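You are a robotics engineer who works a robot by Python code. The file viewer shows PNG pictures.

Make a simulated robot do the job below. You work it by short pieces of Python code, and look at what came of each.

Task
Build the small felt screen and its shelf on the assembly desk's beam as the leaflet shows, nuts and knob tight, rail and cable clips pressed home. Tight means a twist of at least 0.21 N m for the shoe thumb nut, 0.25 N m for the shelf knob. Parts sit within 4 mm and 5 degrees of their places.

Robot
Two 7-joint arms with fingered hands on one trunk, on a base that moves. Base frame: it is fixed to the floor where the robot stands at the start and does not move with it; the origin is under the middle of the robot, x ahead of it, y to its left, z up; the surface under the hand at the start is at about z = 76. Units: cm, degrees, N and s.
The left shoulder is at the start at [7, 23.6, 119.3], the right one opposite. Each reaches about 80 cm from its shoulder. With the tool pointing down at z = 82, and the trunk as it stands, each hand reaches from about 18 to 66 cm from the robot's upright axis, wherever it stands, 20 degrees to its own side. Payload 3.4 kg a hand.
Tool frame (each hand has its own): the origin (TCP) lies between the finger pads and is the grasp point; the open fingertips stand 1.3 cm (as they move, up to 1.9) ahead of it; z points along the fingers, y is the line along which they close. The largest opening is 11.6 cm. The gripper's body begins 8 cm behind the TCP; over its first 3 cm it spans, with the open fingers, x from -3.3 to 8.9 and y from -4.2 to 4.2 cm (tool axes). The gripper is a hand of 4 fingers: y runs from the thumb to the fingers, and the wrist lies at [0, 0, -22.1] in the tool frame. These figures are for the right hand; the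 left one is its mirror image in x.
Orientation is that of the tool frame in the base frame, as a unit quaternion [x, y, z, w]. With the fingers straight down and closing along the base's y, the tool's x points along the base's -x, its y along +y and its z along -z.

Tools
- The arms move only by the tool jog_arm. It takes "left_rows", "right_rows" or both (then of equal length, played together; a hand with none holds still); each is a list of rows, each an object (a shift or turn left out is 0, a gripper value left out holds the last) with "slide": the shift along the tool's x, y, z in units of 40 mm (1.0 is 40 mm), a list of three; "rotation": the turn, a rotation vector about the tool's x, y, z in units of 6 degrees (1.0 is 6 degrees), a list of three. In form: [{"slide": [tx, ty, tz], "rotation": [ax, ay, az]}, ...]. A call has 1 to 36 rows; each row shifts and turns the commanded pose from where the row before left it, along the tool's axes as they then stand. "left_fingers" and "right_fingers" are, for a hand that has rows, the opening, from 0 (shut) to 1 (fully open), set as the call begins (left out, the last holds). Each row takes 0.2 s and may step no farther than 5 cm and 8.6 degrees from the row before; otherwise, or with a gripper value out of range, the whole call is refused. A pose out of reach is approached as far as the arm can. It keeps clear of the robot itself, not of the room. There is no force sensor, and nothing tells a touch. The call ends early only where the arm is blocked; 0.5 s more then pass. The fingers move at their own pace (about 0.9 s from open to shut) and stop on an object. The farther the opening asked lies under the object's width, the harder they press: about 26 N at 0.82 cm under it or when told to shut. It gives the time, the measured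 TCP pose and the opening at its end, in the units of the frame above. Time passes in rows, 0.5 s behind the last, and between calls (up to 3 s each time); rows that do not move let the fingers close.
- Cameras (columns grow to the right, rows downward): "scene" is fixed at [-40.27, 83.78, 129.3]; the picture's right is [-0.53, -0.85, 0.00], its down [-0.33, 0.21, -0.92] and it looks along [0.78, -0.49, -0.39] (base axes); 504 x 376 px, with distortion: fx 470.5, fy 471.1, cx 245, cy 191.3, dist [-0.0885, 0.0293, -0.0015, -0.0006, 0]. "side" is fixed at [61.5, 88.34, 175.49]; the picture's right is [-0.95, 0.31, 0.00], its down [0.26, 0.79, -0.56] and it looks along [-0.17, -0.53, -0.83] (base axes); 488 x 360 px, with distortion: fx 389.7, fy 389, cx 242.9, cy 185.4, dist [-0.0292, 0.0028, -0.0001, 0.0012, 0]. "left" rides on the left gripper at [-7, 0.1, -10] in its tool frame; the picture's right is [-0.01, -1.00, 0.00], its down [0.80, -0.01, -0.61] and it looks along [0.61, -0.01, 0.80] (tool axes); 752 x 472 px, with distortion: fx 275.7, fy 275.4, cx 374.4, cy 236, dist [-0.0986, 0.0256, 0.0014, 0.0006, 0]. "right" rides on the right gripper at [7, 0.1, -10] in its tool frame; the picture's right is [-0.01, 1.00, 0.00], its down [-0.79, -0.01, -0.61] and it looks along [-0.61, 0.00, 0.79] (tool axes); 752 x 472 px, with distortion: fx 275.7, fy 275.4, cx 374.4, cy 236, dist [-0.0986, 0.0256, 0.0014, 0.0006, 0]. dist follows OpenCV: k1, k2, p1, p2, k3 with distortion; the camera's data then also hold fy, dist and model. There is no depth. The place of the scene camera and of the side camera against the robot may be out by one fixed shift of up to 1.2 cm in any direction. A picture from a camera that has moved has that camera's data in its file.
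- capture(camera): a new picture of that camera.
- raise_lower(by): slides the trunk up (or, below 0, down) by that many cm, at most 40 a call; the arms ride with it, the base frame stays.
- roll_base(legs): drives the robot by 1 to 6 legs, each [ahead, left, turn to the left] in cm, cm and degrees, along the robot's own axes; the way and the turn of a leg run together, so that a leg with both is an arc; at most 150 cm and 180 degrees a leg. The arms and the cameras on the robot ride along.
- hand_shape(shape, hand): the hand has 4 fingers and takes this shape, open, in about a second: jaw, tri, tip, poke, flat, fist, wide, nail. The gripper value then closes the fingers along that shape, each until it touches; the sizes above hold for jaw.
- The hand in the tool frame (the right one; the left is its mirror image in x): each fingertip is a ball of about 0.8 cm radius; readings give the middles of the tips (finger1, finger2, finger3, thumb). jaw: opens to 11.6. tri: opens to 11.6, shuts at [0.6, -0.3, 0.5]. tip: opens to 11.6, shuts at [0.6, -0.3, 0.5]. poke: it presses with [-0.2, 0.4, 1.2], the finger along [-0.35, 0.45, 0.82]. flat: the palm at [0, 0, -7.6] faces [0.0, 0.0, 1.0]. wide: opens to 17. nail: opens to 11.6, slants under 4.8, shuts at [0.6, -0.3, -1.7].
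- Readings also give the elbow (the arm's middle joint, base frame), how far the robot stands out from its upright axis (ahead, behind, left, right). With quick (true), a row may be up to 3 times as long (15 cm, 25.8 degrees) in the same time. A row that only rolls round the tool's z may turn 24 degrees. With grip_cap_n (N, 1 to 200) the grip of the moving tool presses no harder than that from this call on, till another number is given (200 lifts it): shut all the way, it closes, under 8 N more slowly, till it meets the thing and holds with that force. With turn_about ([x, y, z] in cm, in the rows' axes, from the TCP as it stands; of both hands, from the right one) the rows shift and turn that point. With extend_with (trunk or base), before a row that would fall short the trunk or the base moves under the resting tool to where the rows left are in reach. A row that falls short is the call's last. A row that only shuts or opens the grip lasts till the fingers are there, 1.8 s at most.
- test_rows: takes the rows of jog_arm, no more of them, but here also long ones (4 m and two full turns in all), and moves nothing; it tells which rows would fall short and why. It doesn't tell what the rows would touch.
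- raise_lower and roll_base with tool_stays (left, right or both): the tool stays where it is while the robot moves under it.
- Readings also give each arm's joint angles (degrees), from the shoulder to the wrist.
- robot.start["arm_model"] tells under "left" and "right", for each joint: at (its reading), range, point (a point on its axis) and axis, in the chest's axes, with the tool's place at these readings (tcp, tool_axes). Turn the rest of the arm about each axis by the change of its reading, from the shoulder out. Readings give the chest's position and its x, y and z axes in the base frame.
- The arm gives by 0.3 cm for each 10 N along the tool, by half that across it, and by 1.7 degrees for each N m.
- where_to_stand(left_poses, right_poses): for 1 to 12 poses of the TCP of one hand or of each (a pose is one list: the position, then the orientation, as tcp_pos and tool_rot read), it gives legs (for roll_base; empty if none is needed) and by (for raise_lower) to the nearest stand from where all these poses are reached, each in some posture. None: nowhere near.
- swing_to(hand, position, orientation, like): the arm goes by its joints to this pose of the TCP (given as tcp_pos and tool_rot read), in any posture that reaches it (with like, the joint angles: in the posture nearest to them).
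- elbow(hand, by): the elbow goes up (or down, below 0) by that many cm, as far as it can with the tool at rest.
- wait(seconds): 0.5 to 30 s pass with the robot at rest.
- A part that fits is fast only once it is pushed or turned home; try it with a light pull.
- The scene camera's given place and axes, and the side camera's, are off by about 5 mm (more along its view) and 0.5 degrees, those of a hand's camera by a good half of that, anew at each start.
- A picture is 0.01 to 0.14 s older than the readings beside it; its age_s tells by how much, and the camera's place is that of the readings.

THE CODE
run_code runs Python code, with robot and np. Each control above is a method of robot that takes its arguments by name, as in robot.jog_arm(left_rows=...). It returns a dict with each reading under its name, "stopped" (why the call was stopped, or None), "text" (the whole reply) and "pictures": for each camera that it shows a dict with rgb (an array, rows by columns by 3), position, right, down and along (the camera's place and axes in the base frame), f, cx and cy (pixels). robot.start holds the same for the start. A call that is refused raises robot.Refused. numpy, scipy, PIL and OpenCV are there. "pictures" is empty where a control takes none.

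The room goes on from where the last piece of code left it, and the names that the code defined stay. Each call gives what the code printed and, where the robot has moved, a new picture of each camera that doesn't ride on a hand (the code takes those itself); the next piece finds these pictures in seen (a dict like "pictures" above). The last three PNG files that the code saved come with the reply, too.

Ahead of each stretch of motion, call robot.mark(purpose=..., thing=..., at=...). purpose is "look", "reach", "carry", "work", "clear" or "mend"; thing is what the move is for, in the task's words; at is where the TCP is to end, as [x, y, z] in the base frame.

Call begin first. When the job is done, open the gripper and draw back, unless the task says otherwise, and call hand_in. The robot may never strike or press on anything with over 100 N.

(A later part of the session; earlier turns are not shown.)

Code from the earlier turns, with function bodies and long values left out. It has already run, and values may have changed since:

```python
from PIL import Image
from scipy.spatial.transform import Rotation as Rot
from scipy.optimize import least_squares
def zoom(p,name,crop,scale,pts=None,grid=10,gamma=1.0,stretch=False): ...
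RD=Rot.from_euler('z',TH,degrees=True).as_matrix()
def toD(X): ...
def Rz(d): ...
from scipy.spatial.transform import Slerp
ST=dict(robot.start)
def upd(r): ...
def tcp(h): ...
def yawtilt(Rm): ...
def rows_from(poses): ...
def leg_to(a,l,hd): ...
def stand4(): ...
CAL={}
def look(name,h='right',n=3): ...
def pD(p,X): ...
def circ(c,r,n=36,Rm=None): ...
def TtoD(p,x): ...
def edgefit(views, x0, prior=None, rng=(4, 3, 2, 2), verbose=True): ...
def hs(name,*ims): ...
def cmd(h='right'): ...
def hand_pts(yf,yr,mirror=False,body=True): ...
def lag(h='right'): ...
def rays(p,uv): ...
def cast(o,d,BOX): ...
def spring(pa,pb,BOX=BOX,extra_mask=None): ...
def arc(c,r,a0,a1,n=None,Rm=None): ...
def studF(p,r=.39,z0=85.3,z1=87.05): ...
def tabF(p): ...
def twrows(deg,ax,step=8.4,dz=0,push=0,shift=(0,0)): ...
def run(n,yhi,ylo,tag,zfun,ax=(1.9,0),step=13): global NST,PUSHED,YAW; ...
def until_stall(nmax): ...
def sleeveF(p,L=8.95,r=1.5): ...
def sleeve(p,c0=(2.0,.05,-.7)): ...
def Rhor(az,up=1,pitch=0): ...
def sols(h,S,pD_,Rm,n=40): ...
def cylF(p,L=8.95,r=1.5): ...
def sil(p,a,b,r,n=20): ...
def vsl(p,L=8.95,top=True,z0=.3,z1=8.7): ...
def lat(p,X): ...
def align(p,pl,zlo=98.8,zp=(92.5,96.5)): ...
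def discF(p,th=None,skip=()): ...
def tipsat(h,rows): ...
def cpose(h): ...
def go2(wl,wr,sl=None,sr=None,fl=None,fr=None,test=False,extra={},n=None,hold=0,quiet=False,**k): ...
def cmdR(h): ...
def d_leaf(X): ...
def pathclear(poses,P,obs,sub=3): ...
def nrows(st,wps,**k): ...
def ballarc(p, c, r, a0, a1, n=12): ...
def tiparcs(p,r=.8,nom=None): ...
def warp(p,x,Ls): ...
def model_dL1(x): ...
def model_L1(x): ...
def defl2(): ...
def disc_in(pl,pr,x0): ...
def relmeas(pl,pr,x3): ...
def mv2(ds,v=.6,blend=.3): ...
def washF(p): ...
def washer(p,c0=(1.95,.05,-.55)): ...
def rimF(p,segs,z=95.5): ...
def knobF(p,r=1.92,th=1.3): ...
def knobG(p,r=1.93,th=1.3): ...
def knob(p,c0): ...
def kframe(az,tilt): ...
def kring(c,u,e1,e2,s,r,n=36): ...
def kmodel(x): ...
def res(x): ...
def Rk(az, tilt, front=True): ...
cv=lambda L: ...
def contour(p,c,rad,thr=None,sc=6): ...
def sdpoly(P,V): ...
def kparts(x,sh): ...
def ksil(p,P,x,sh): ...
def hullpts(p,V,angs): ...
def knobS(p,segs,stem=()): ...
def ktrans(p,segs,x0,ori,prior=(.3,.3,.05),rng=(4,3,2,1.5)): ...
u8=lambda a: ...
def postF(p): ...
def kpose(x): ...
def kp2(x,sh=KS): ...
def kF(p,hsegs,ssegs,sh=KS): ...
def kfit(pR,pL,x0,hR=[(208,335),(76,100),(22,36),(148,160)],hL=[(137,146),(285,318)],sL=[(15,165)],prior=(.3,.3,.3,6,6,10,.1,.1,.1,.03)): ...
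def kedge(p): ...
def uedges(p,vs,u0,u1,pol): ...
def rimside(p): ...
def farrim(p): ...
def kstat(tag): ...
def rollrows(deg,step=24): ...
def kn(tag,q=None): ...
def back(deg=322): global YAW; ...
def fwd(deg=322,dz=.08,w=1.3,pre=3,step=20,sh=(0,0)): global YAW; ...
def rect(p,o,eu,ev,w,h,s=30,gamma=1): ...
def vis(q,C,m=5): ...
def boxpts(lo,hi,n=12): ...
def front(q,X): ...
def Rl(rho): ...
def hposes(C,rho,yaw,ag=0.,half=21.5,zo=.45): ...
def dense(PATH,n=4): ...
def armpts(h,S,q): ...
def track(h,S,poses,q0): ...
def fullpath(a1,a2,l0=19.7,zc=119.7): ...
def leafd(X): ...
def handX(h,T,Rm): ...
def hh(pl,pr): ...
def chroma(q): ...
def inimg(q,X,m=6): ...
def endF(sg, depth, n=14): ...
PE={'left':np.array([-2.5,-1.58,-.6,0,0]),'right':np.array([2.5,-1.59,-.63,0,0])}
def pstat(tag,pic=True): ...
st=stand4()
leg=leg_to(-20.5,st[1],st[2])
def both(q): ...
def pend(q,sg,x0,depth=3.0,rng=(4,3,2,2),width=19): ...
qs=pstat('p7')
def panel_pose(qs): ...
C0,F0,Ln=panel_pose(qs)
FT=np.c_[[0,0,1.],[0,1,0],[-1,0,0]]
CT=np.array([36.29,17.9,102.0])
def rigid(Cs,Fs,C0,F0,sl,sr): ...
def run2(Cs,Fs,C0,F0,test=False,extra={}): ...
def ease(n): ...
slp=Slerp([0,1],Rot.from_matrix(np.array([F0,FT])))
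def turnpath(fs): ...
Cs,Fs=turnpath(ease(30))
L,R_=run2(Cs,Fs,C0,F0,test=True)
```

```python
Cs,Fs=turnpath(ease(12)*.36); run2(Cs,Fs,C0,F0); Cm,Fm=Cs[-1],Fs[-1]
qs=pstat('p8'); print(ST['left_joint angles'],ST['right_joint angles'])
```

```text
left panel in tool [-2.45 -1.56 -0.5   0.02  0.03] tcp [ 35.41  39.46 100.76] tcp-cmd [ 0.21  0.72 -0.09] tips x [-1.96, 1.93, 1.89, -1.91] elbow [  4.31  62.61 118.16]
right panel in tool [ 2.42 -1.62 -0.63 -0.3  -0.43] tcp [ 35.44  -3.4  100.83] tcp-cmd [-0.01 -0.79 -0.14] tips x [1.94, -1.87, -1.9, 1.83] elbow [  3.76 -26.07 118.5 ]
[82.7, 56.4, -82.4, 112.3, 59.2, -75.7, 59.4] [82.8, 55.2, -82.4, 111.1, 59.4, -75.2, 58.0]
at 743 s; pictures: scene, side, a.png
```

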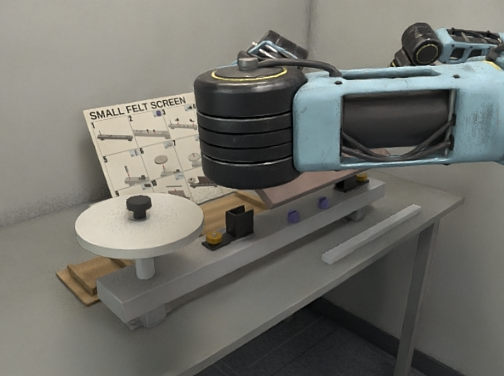

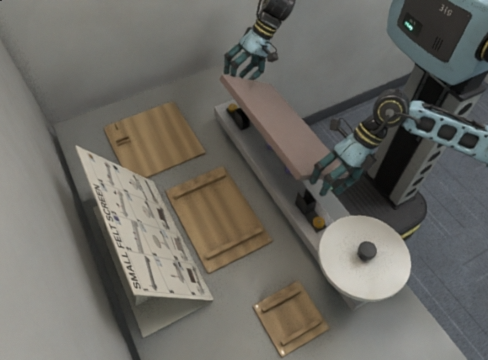

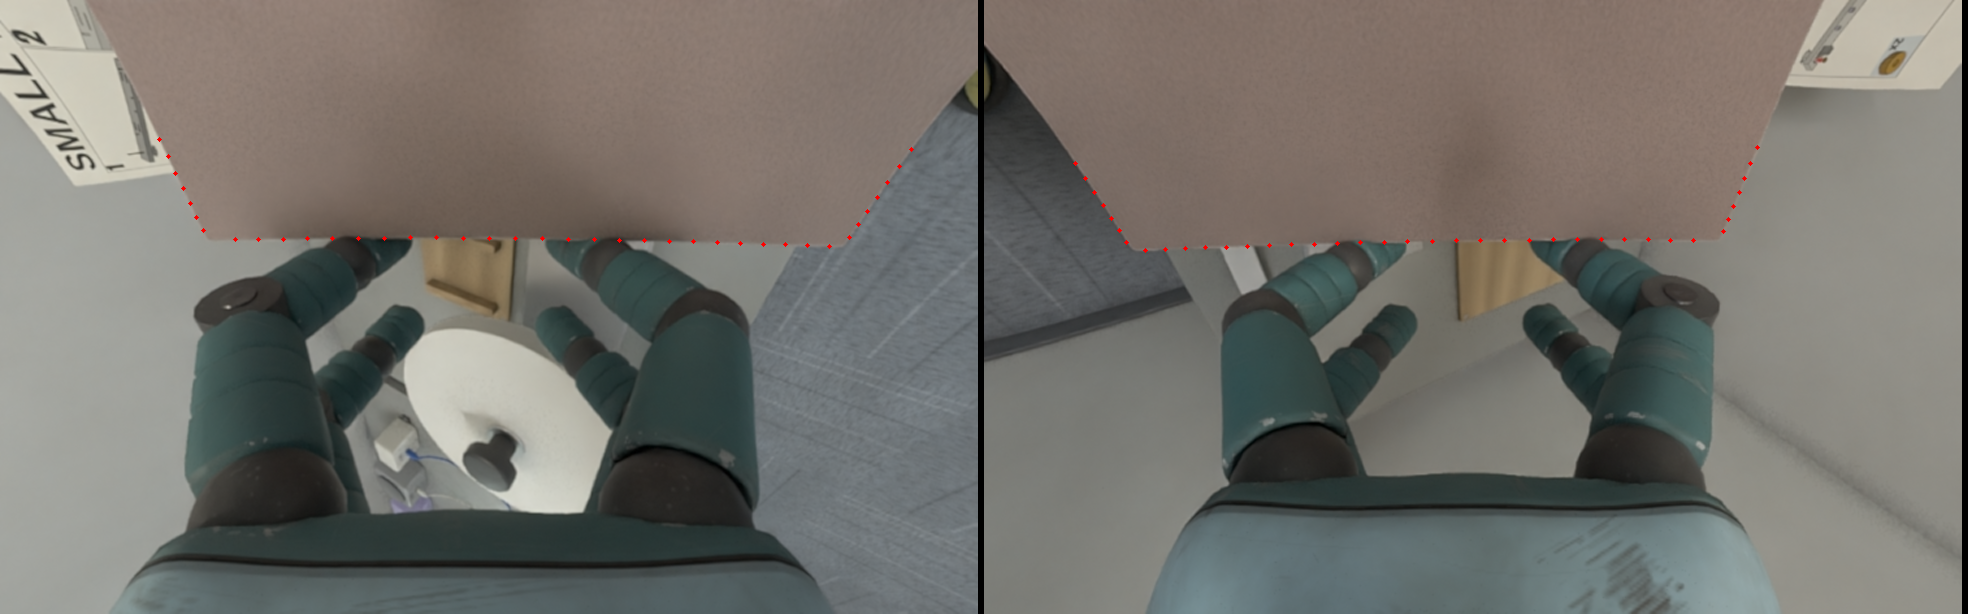

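```python
CT=np.array([36.2,17.9,101.3]); fs=ease(20); s2=Slerp([0,1],Rot.from_matrix(np.array([Fm,FT])))
Cs=[Cm+(CT-Cm)*np.array([f,f,np.sin(f*np.pi/2)]) for f in fs]; Fs=[s2(f).as_matrix() for f in fs]
print('lowest corner',min((C+F@[-9.5,0,-.8])[2] for C,F in zip(Cs,Fs)))
run2(Cs,Fs,Cm,Fm)
qs=pstat('p9'); print(ST['left_joint angles'],ST['right_joint angles']); print(panel_pose(qs))
```

```text
lowest corner 91.74844968790026
left panel in tool [-2.45 -1.52 -0.43 -0.57  0.37] tcp [ 36.13  39.41 102.69] tcp-cmd [ 0.23  0.66 -0.06] tips x [-1.96, 1.93, 1.89, -1.91] elbow [ -0.03  64.61 112.42]
right panel in tool [ 2.43 -1.58 -0.56  0.37  0.43] tcp [ 36.13  -3.58 102.83] tcp-cmd [ 0.19 -0.98 -0.07] tips x [1.94, -1.87, -1.9, 1.95] elbow [ -1.05 -28.37 112.46]
[62.0, 62.1, -94.4, 123.7, -34.4, -68.4, 107.2] [60.4, 61.8, -92.4, 123.0, -35.2, -66.4, 107.0]
(array([ 36.44,  17.81, 101.26]), array([[ 0.01,  0.  , -1.  ],
       [-0.  ,  1.  ,  0.  ],
       [ 1.  ,  0.  ,  0.01]]), np.float64(37.89118768155675))
at 747 s; pictures: scene, side, a.png
```

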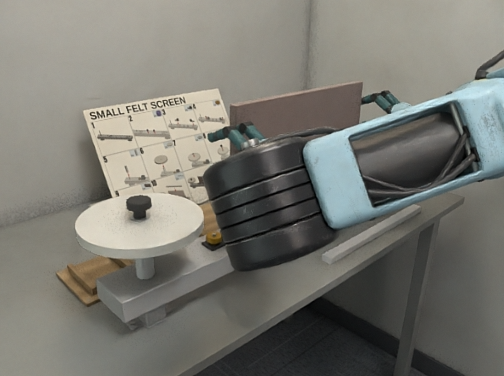

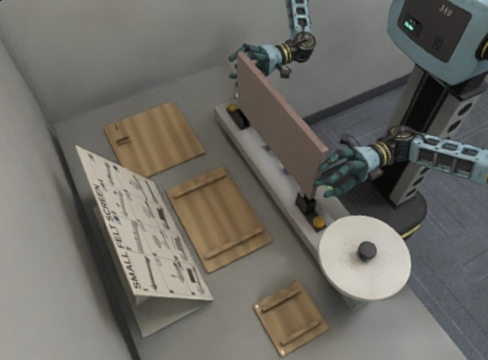

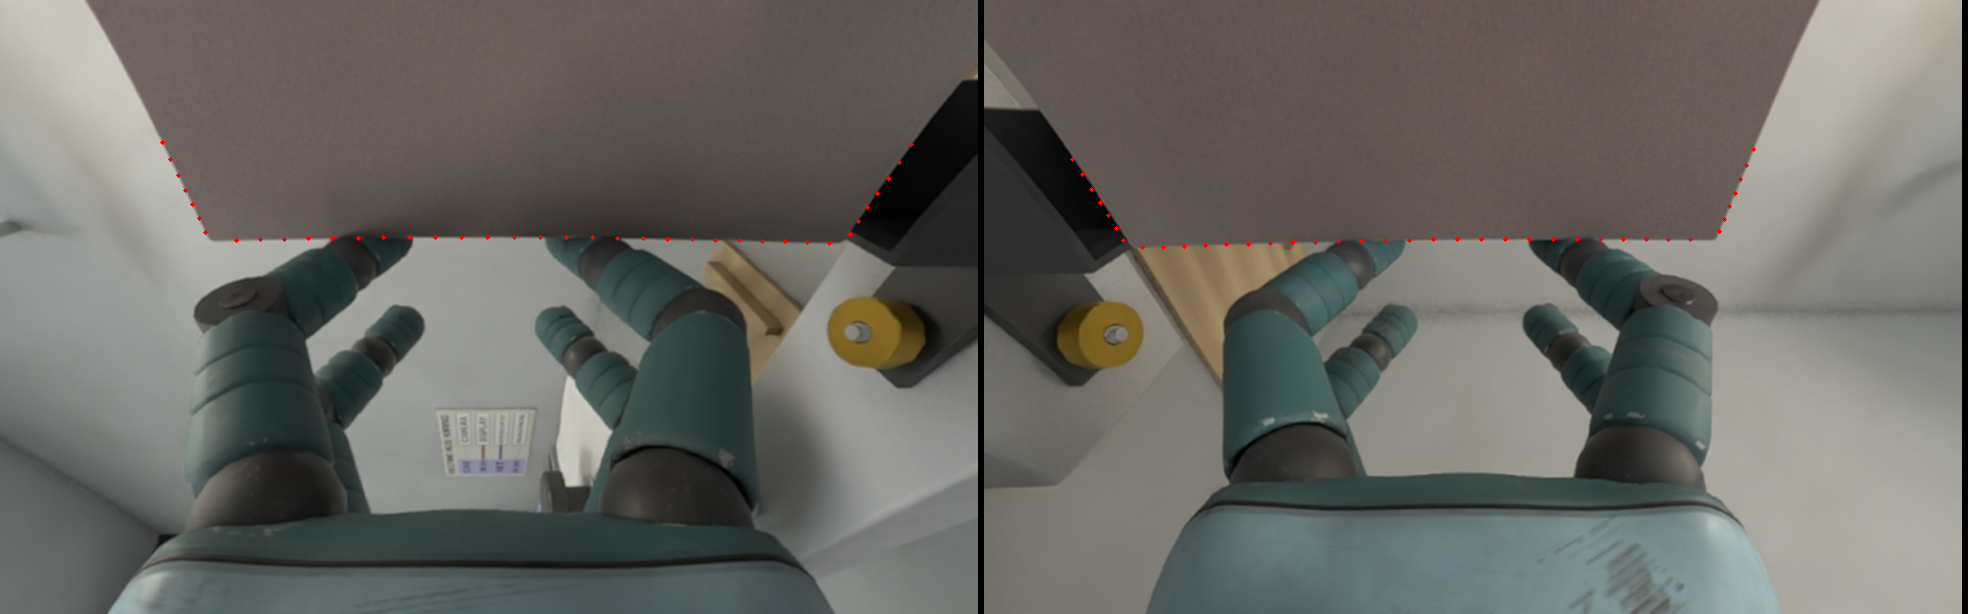

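```python
def shoe_lines(sg,st,w=1.42,wi=1.12,u0=4.1,ui=4.4,u1=8.45,zt=90.15):
    # sg=+1 left shoe: pocket runs toward -l
    a,l=st; P_=lambda da,u,z:np.array([a+da,l-sg*u,z]); ln=lambda A,B,n=12:np.linspace(A,B,n)
    return [ln(P_(-w,u0,zt),P_(-w,u1,zt)),ln(P_(-w,u0,zt),P_(w,u0,zt)),ln(P_(-w,u0,zt),P_(-w,u0,85.5)),ln(P_(-wi,ui,zt),P_(-wi,u1,zt)),ln(P_(-wi,ui,zt),P_(wi,ui,zt)),ln(P_(-w,u1,zt),P_(-w,u1,85.5)),circ([a,l,86.9],1.4,18)]
ims=[]
for h,sg,st,cr_ in(('left',1,(36.28,41.5),(612,40,752,310)),('right',-1,(36.30,-5.70),(0,40,140,310))):
    q=look('p9b'+h,h,n=12); qs[h]=q
    ims+=[zoom(q,None,cr_,3.4,gamma=.45,grid=20),zoom(q,None,cr_,3.4,gamma=.45,grid=0,pts=pD(q,np.vstack(shoe_lines(sg,st))))]
hs('a.png',*ims)
```

```text
at 747 s; pictures: a.png
```

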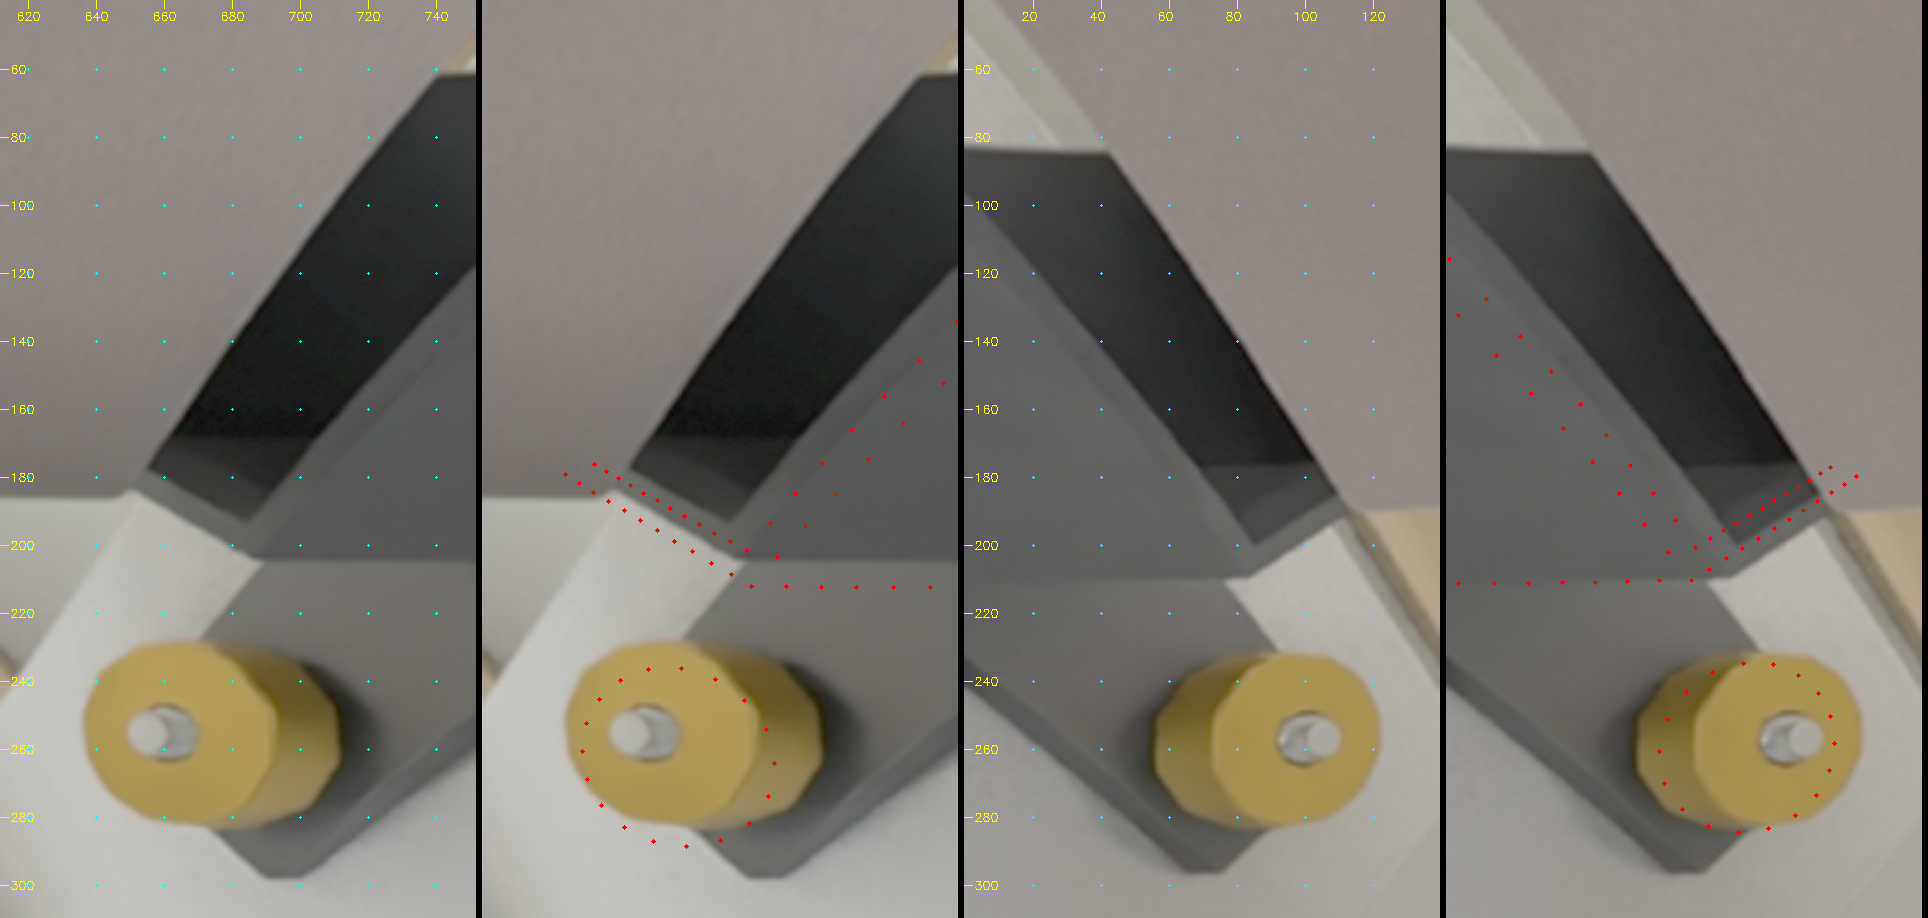

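```python
ks=['n20d','mg','pR1','pR0']
ims=[]
for k,sg,st in(('n20d',-1,(36.30,-5.70)),('mg',1,(36.28,41.5)),('pR1',-1,(36.30,-5.70)),('pL1',1,(36.28,41.5)),('pR0',1,(36.28,41.5)),('kov',1,(36.28,41.5))):
    q=CAL[k]; uv=pD(q,np.vstack(shoe_lines(sg,st))); c_=(uv.min(0)+uv.max(0))/2; r_=max(np.ptp(uv,axis=0))/2+15
    im=zoom(q,None,(c_[0]-r_,c_[1]-r_,c_[0]+r_,c_[1]+r_),300/r_,gamma=.45,grid=0,pts=uv); im=im[:600,:600]; ims.append(np.pad(im,((0,600-im.shape[0]),(0,600-im.shape[1]),(0,0))))
Image.fromarray(np.vstack([np.hstack(ims[:3]),np.hstack(ims[3:])])).save('a.png')
for h in('left','right'):
    q=qs[h]; print(h,'cam',toD(q['position']),'tool',q['tool'][0],yawtilt(Rl(-90)@q['tool'][1]),'reading',tcp(h)[0],yawtilt(Rl(-90)@tcp(h)[1]),'cmd',yawtilt(Rl(-90)@cmdR(h)))
```

```text
left cam [ 26.62  32.14 102.71] tool [ 36.05  39.21 102.82] [ -0.16   0.79 -90.21] reading [ 36.13  39.41 102.69] [ -0.27   0.79 -90.2 ] cmd [ -0.03   0.09 -90.16]
right cam [ 25.81   3.88 102.95] tool [ 36.17  -3.57 102.82] [ -0.01  -0.56 -89.9 ] reading [ 36.13  -3.58 102.83] [  0.11  -0.53 -89.99] cmd [  0.     0.26 -90.  ]
at 747 s; pictures: scene, side, a.png
```

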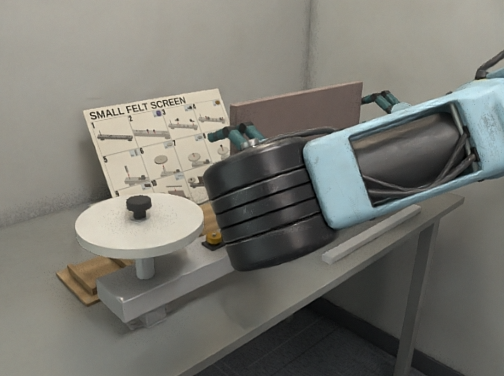

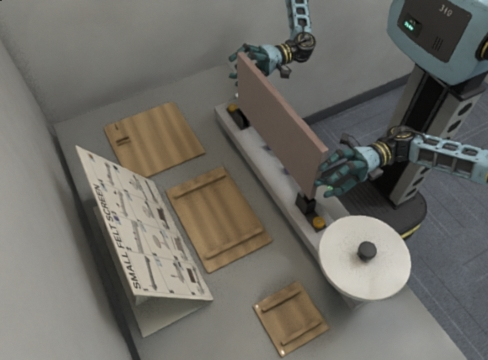

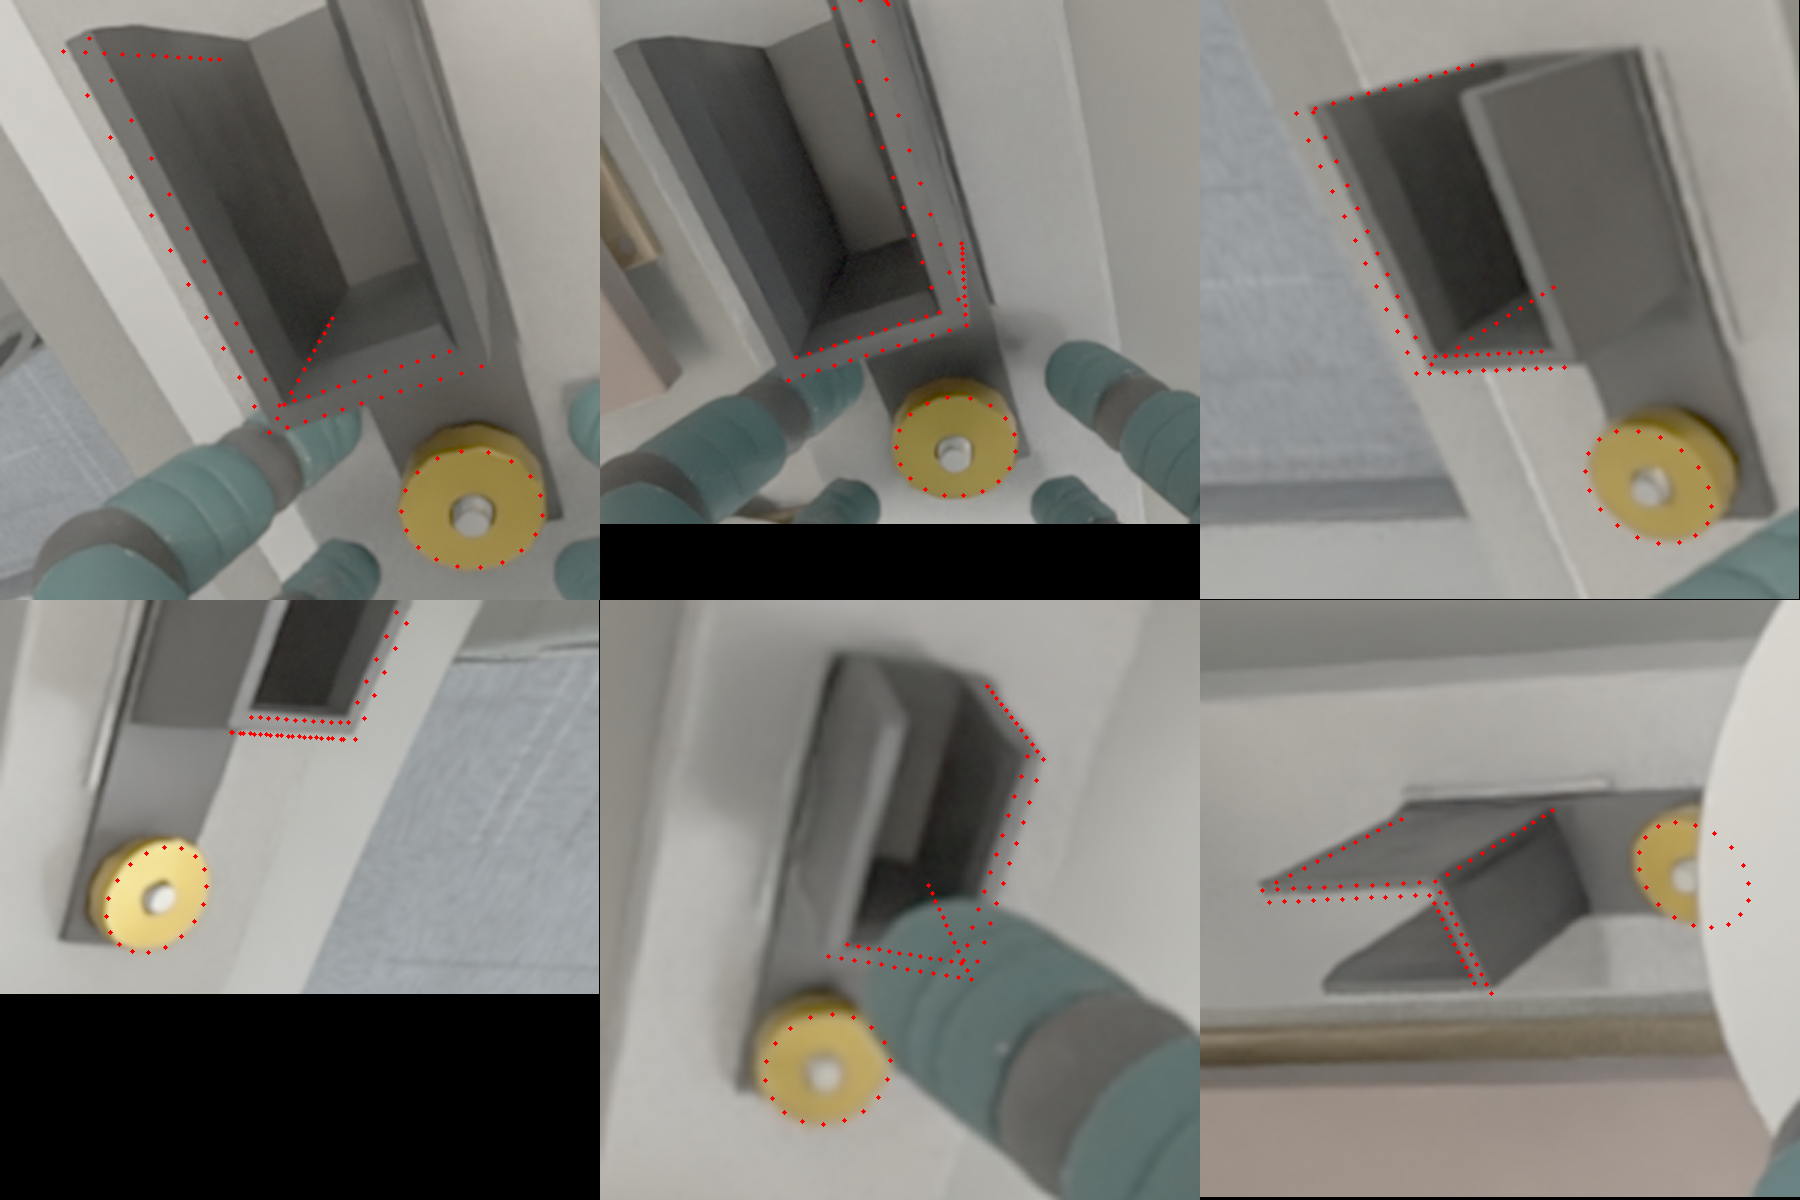

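```python
def zc(k,sg,st,sz=900,pad=12,g=10):
    q=CAL[k]; uv=pD(q,np.vstack(shoe_lines(sg,st))); lo=np.maximum(uv.min(0)-pad,0); hi=np.minimum(uv.max(0)+pad+[25,0],[752,472]); sc=min(sz/(hi-lo)); return zoom(q,None,(lo[0],lo[1],hi[0],hi[1]),round(sc,1),gamma=.45,grid=g)
hs('a.png',zc('n20d',-1,(36.30,-5.70),1100,g=20),zc('pR1',-1,(36.30,-5.70),1000))
hs('b.png',zc('mg',1,(36.28,41.5),1100,pad=70,g=20),zc('kov',1,(36.28,41.5),900))
```

```text
at 747 s; pictures: b.png
```

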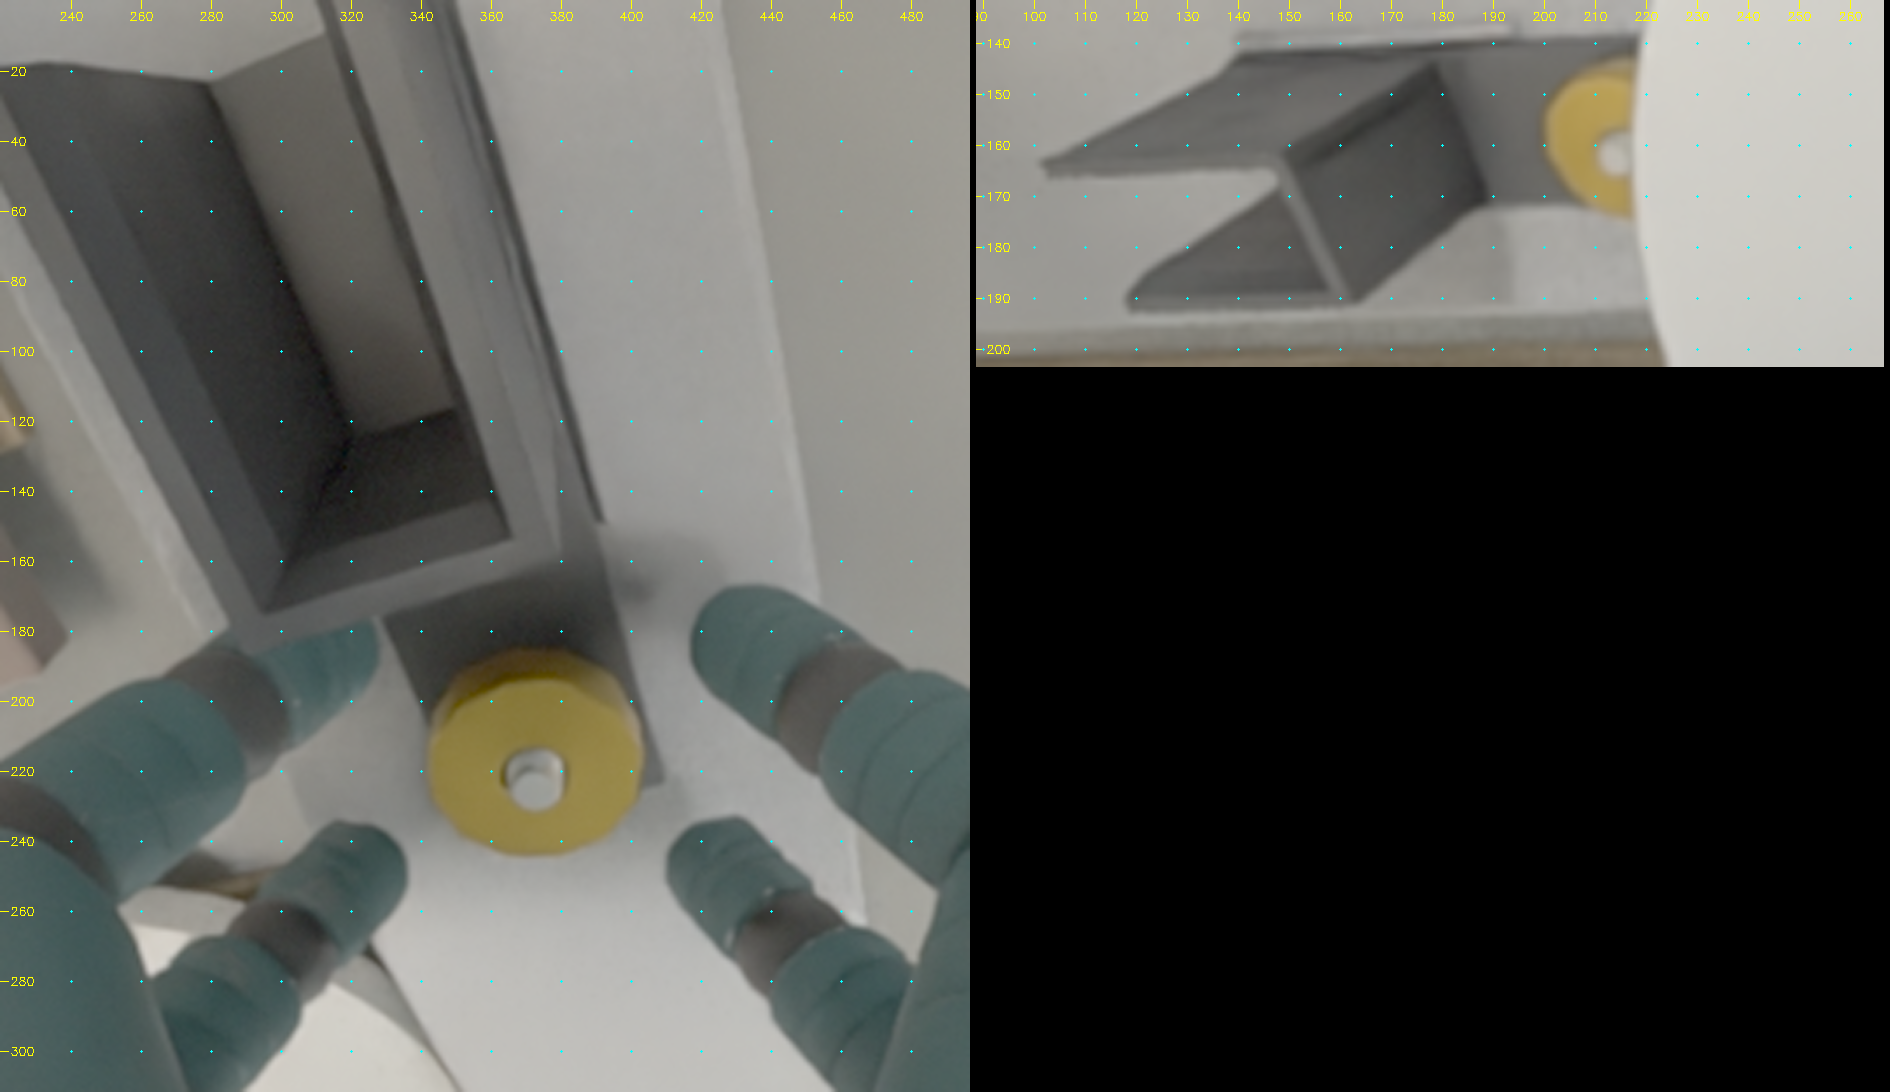

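```python
hs('c.png',zc('n20d',-1,(36.30,-5.70),1100,g=20),zc('pR1',-1,(36.30,-5.70),1000))
hs('d.png',zoom(qs['left'],None,(630,140,752,290),7,gamma=.45),zoom(qs['right'],None,(20,140,140,290),7,gamma=.45))
```

```text
at 747 s; pictures: d.png
```

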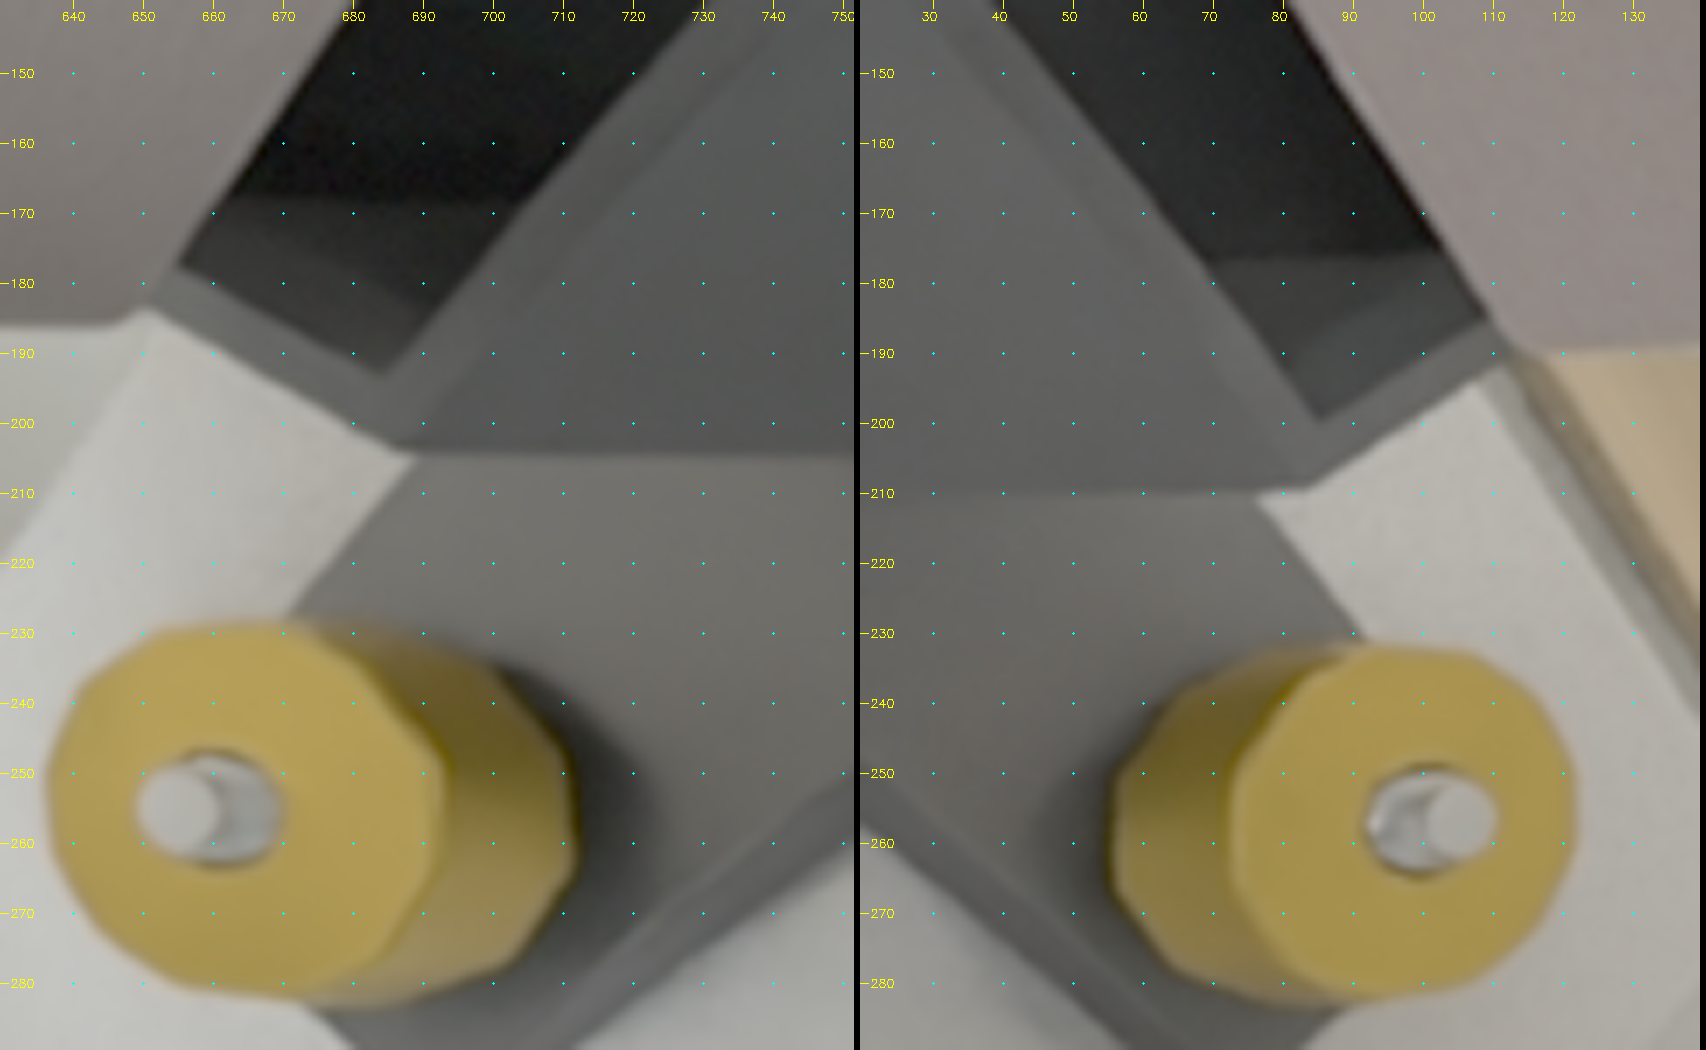

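```python
Image.fromarray(zoom(CAL['n20d'],None,(190,0,430,270),3.6,gamma=.45,grid=20)).save('e.png')
Image.fromarray(zc('pR1',-1,(36.30,-5.70),900)).save('f.png')
```

```text
at 747 s; pictures: e.png, f.png
```

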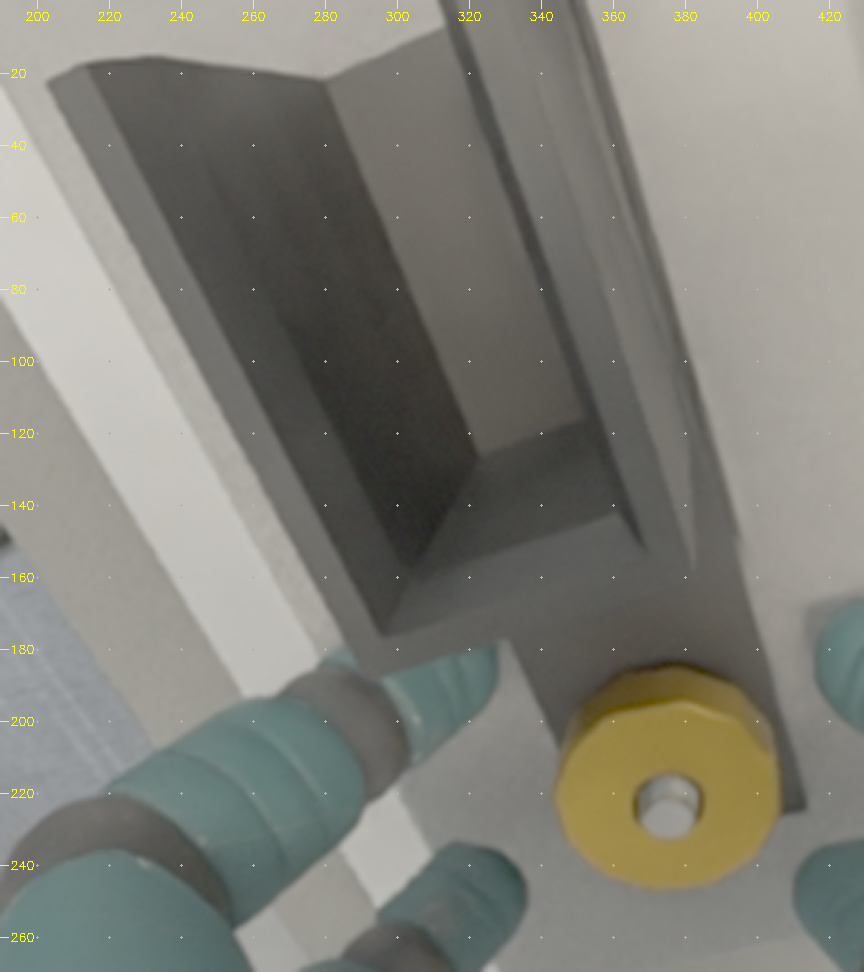

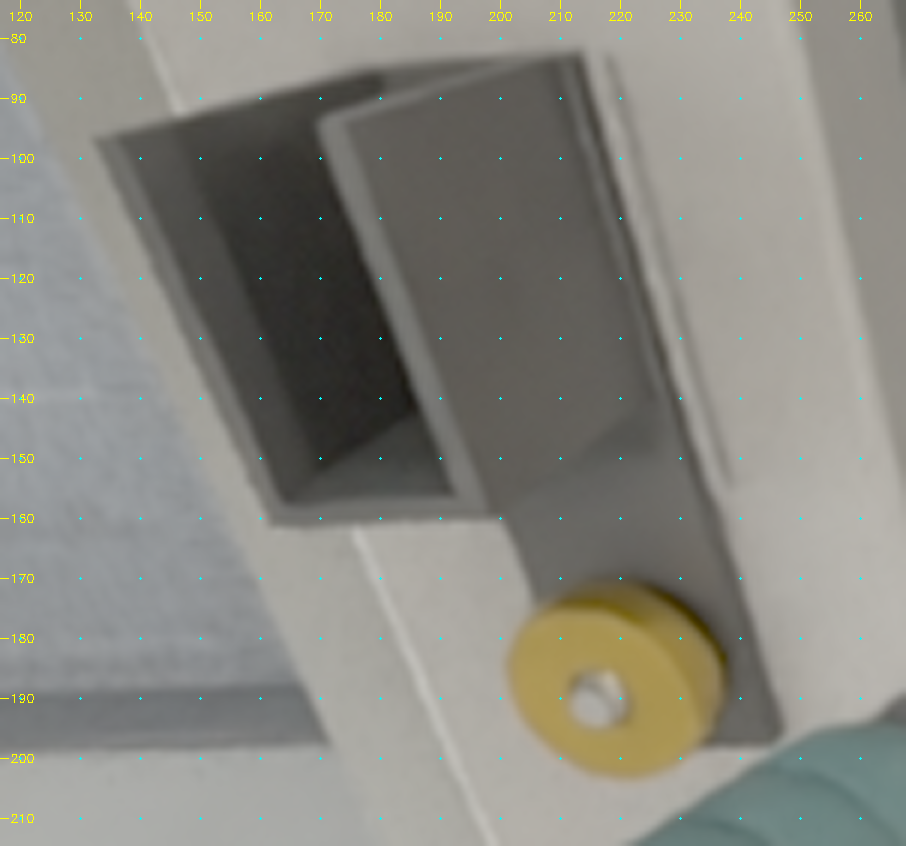

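```python
DN=['u0','ui','uf','u1','w','wi','wf','Hf','Hn','Hs','Hc']; D0=np.array([4.1,4.35,4.55,8.45,1.42,1.12,.9,4.6,3.2,2.7,.8])
def spt(nm,D):
    d=dict(zip(DN,D))
    if nm=='nut': return np.array([0,0,-d['Hn']])
    if nm=='stud': return np.array([0,0,-d['Hs']])
    s={'n':-1,'f':1}[nm[0]]; k=nm[1]; e=nm[2]
    w={'o':d['w'],'i':d['wi'],'c':d['wf'],'f':d['wf'],'b':d['w']}[k]; z={'o':0,'i':0,'c':-d['Hc'],'f':-d['Hf'],'b':-d['Hf']}[k]
    u=d['u1'] if e=='o' else {'o':d['u0'],'i':d['ui'],'c':d['uf'],'f':d['uf'],'b':d['u0']}[k]
    return np.array([s*w,u,z])
OBS={'n20d':(-1,dict(noo=(202.5,22.5),nio=(214,17),nco=(233,15),nfo=(280,22),nfe=(322.5,126.5),nce=(305,157),nie=(296.5,176.5),noe=(292,187.5),fie=(369.5,154),foe=(383,159),fce=(361.5,142),nut=(375.5,222.5),stud=(375,226.5)),[]),
'mg':(1,dict(foe=(290,186.5),fie=(294.5,175),ffe=(318.5,126),ffo=(280,23.5),fco=(233,17),nie=(366,153.5),noe=(379,158.5),nut=(372.5,221.5),stud=(373,225.5)),[]),
'pR1':(-1,dict(noo=(132,96.5),nio=(135.8,96),noe=(161.7,161.5),nie=(164.3,157.5),fie=(192.5,156.2),foe=(198,160),fio=(169.7,94),foo=(174,94),nfo=(181,85.5),fbe=(226,141),nut=(216.5,190),stud=(215.3,191.7)),[]),
'kov':(1,dict(noo=(101,163.5),nio=(102.5,166.5),noe=(149,161.5),foe=(163.5,191),foo=(119,192.5),fio=(118,189.5),fie=(158,188.5),fbe=(189,171),stud=(214.3,162.3)),[]),
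'p9bleft':(1,dict(noe=(686,204),nie=(684.2,193.2),nut=(661.3,255.2),stud=(655,255)),[('nie','nio',(729,140)),('nie','nio',(751,118)),('noe','foe',(651,183.5)),('noe','nbe',(750,205)),('fce','ffe',(675,168)),('fce','ffe',(703,168.8)),('fco','ffo',(745,61.3))]),
'p9bright':(-1,dict(noe=(83.5,209.3),nie=(85.3,199.8),nut=(100,256.8),stud=(105.3,256.5)),[('nie','nio',(38.5,140)),('nie','nio',(0,96)),('noe','foe',(112,190.7)),('noe','nbe',(20,210.3)),('fce','ffe',(71,176.8)),('fce','ffe',(95,176)),('fco','ffo',(40,84.5)),('fco','ffo',(5,83.3))])}
def sworld(nm,sg,D,SP,zt):
    p=spt(nm,D); a,l,da,du,yw=SP
    if nm not in('nut','stud'): p=Rz(yw)@p+[da,du,0]
    return np.array([a+p[0],l-sg*p[1],zt+p[2]])
def linres(q,A,B,uv):
    P_=pD(q,np.linspace(A-(B-A)*.3,B+(B-A)*.3,40)); i=np.clip(np.linalg.norm(P_-uv,axis=1).argmin(),1,38); t=P_[i+1]-P_[i-1]; t/=np.linalg.norm(t); d=np.array(uv)-P_[i]; return t[0]*d[1]-t[1]*d[0]
keys=list(OBS)
def unpack(x): return x[:11],{1:x[11:16],-1:x[16:21]},x[21],x[22:].reshape(-1,6)
def camshift(q,X,o): c_=toD(q['position']); return c_+(X+o[:3]-c_)@Rot.from_rotvec(np.radians(o[3:])).as_matrix().T
def bres(x,sig):
    D,SP,zt,O=unpack(x); r=[]
    for k,o in zip(keys,O):
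        sg,pts,lns=OBS[k]; q=CAL[k]; W_=lambda nm:camshift(q,sworld(nm,sg,D,SP[sg],zt),o)
        for nm,uv in pts.items(): r+=list((pD(q,W_(nm))[0]-uv)/.6)
        for a_,b_,uv in lns: r.append(linres(q,W_(a_),W_(b_),uv)/.5)
        r+=list(o[:3]/np.array(sig if k.startswith('p9') else [.08,.08,.08]))+list(o[3:]/.2)
    for sg in SP: r+=[SP[sg][2]/.06,SP[sg][3]/.06,SP[sg][4]/1.5]
    return np.array(r)
x0=np.r_[D0,36.28,41.5,0,0,0,36.3,-5.7,0,0,0,90.1,np.zeros(6*len(keys))]
for sig in([1,1,1],[1,1,.08]):
    s=least_squares(bres,x0,args=(sig,),loss='soft_l1'); D,SP,zt,O=unpack(s.x); sd=np.sqrt(np.diag(np.linalg.inv(s.jac.T@s.jac)))
    print(dict(zip(DN,np.round(D,2))),SP,round(zt,2),'rms',np.sqrt(np.mean(s.fun**2)).round(2)); print(np.round(O,2)); print('sd',np.round(sd[-12:],2))
    for h,sg in(('left',1),('right',-1)):
        q=qs[h]; o=O[keys.index('p9b'+h)]; xe,_=pend(q,sg,PE[h]); Q=Rot.from_euler('zx',xe[3:5],degrees=True).as_matrix()
        cor=TtoD(q,xe[:3]+Q@[0,-9.5,.8])[0]; mid=np.mean([camshift(q,sworld(nm,sg,D,SP[sg],zt),o) for nm in('nce','fce')],0)+[0,0,D[10]]
        print(h,'panel corner (mid-thickness)',cor,'pocket end',mid,'diff',cor-mid)
```

```text
{'u0': np.float64(4.05), 'ui': np.float64(4.34), 'uf': np.float64(4.52), 'u1': np.float64(8.5), 'w': np.float64(1.45), 'wi': np.float64(1.14), 'wf': np.float64(0.94), 'Hf': np.float64(4.54), 'Hn': np.float64(3.13), 'Hs': np.float64(2.79), 'Hc': np.float64(0.62)} {1: array([36.26, 41.46, -0.  ,  0.02,  0.08]), -1: array([36.35, -5.65,  0.06, -0.02,  0.16])} 90.08 rms 0.85
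[[-0.01 -0.01 -0.    0.01  0.06  0.05]
 [ 0.02 -0.01  0.08  0.1  -0.07  0.01]
 [ 0.01  0.01 -0.04 -0.1  -0.19 -0.08]
 [-0.02  0.01 -0.02  0.04  0.05 -0.1 ]
 [ 0.29 -0.24  0.26 -0.02  0.08  0.05]
 [ 0.22 -0.13  0.22  0.01 -0.03  0.02]]
sd [0.11 0.1  0.09 0.17 0.21 0.18 0.14 0.09 0.08 0.17 0.19 0.17]
left panel corner (mid-thickness) [36.38 36.72 91.77] pocket end [36.52 36.69 90.32] diff [-0.14  0.03  1.45]
right panel corner (mid-thickness) [36.36 -1.09 91.74] pocket end [36.63 -1.28 90.31] diff [-0.27  0.18  1.43]
{'u0': np.float64(4.06), 'ui': np.float64(4.35), 'uf': np.float64(4.53), 'u1': np.float64(8.52), 'w': np.float64(1.45), 'wi': np.float64(1.14), 'wf': np.float64(0.94), 'Hf': np.float64(4.55), 'Hn': np.float64(3.14), 'Hs': np.float64(2.79), 'Hc': np.float64(0.62)} {1: array([36.26, 41.48, -0.  ,  0.02,  0.07]), -1: array([36.33, -5.67,  0.06, -0.02,  0.16])} 90.13 rms 0.88
[[-0.01 -0.01 -0.07  0.01  0.03  0.06]
 [ 0.02 -0.01  0.01  0.09 -0.07  0.  ]
 [ 0.01  0.01 -0.08 -0.08 -0.23 -0.09]
 [-0.02  0.01 -0.04  0.08  0.07 -0.11]
 [ 0.32 -0.23  0.14  0.02  0.02  0.05]
 [ 0.27 -0.13  0.11 -0.02 -0.09  0.02]]
sd [0.11 0.1  0.08 0.17 0.19 0.18 0.15 0.09 0.08 0.17 0.21 0.17]
left panel corner (mid-thickness) [36.38 36.72 91.77] pocket end [36.56 36.71 90.27] diff [-0.18  0.01  1.51]
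right panel corner (mid-thickness) [36.36 -1.09 91.74] pocket end [36.67 -1.3  90.26] diff [-0.31  0.2   1.48]
at 747 s; pictures: none, as the robot has not moved
```

```python
SD=D.copy(); SSP={k:v.copy() for k,v in SP.items()}; SZT=zt; SO={'left':np.array([.305,-.235,.18]),'right':np.array([.245,-.13,.16])}
def shoeF(sg,part=.55):
    W_=lambda nm:sworld(nm,sg,SD,SSP[sg],SZT); seg=lambda a,b,f0,f1,n=14:np.linspace(W_(a)+(W_(b)-W_(a))*f0,W_(a)+(W_(b)-W_(a))*f1,n)
    L=[seg('nie','nio',.06,.7,20),seg('noe','foe',.05,part*.8,10),seg('noe','nbe',.03,.5),circ(W_('nut'),.45,16)[np.r_[12:16,0:5] if False else slice(None)]]
    return lambda x:[l+x for l in L[:3]]
def align(qs,part=.55,pic=True):
    out={}; ims=[]
    for h,sg,cr_ in(('left',1,(600,100,752,300)),('right',-1,(0,100,152,300))):
        q=qs[h]; g=dict(q); g['rgb']=255*(np.clip(q['rgb'],0,255)/255)**.5*2; f=shoeF(sg,part)
        o=edgefit([(g,f)],SO[h],prior=[.3,.3,.002],rng=(4,3,2,2),verbose=False); SO[h]=o
        xe,cs=pend(q,sg,PE[h]); Q=Rot.from_euler('zx',xe[3:5],degrees=True).as_matrix(); cor=TtoD(q,xe[:3]+Q@[0,-9.5,.8])[0]
        mid=np.mean([sworld(nm,sg,SD,SSP[sg],SZT) for nm in('nce','fce')],0)+[0,0,SD[10]]+o; out[h]=cor-mid
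        print(h,'offset',o,'corner-pocket',cor-mid); ims.append(zoom(q,None,cr_,5,gamma=.45,grid=0,pts=pD(q,np.vstack(f(o)+cs[1:]))))
    if pic: hs('g.png',*ims)
    return out
al=align(qs,1.0,False); C0,F0,Ln=panel_pose(qs); print(C0,np.round(F0,4))
def move_panel(dl,dr,dy,dzs,lean=0.,level=0.,first=2):
    # shift the lower corners across by dl, dr, along by dy; lean about the lower edge; then down by dzs per row
    B=C0-F0[:,0]*9.5; rv=np.array([level/37.8,np.radians(lean),(dr-dl)/37.8]); Cs=[];Fs=[]; z=0
    for i,dz in enumerate(dzs):
        f=min(1,(i+1)/first); M=Rot.from_rotvec(rv*f).as_matrix(); z+=dz; Cs.append(B+M@(C0-B)+[f*(dl+dr)/2,f*dy,-z]); Fs.append(M@F0)
    return run2(Cs,Fs,C0,F0)
lean=-np.degrees(F0[0,0]); print('lean',lean)
move_panel(-al['left'][0],-al['right'][0],-(al['left'][1]+al['right'][1])/2,[.2,.35,.35,.15],lean=lean,first=3)
qs=pstat('p10',False); al=align(qs); C0,F0,Ln=panel_pose(qs); print(C0,np.round(F0,4))
```

```text
left offset [ 0.27 -0.22  0.18] corner-pocket [-0.14  0.02  1.46]
right offset [ 0.26 -0.13  0.16] corner-pocket [-0.28  0.2   1.45]
[ 36.44  17.81 101.26] [[ 0.01  0.   -1.  ]
 [-0.    1.    0.  ]
 [ 1.    0.    0.01]]
lean -0.48029211051932774
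left panel in tool [-2.46 -1.51 -0.4  -0.68  0.8 ] tcp [ 36.12  39.3  101.59] tcp-cmd [ 0.18  0.69 -0.13] tips x [-1.93, 1.93, 1.89, -1.88] elbow [  0.32  64.21 112.14]
right panel in tool [ 2.4  -1.49 -0.57  0.2   0.69] tcp [ 36.15  -3.49 101.74] tcp-cmd [-0.   -0.79 -0.06] tips x [1.94, -1.87, -1.9, 1.79] elbow [ -0.62 -28.01 112.19]
left offset [ 0.29 -0.24  0.18] corner-pocket [-0.14 -0.09  0.44]
right offset [ 0.07 -0.02  0.16] corner-pocket [-0.12  0.12  0.46]
[ 36.47  17.78 100.24] [[ 0.01  0.   -1.  ]
 [ 0.    1.    0.  ]
 [ 1.   -0.    0.01]]
at 749 s; pictures: scene, side, g.png
```

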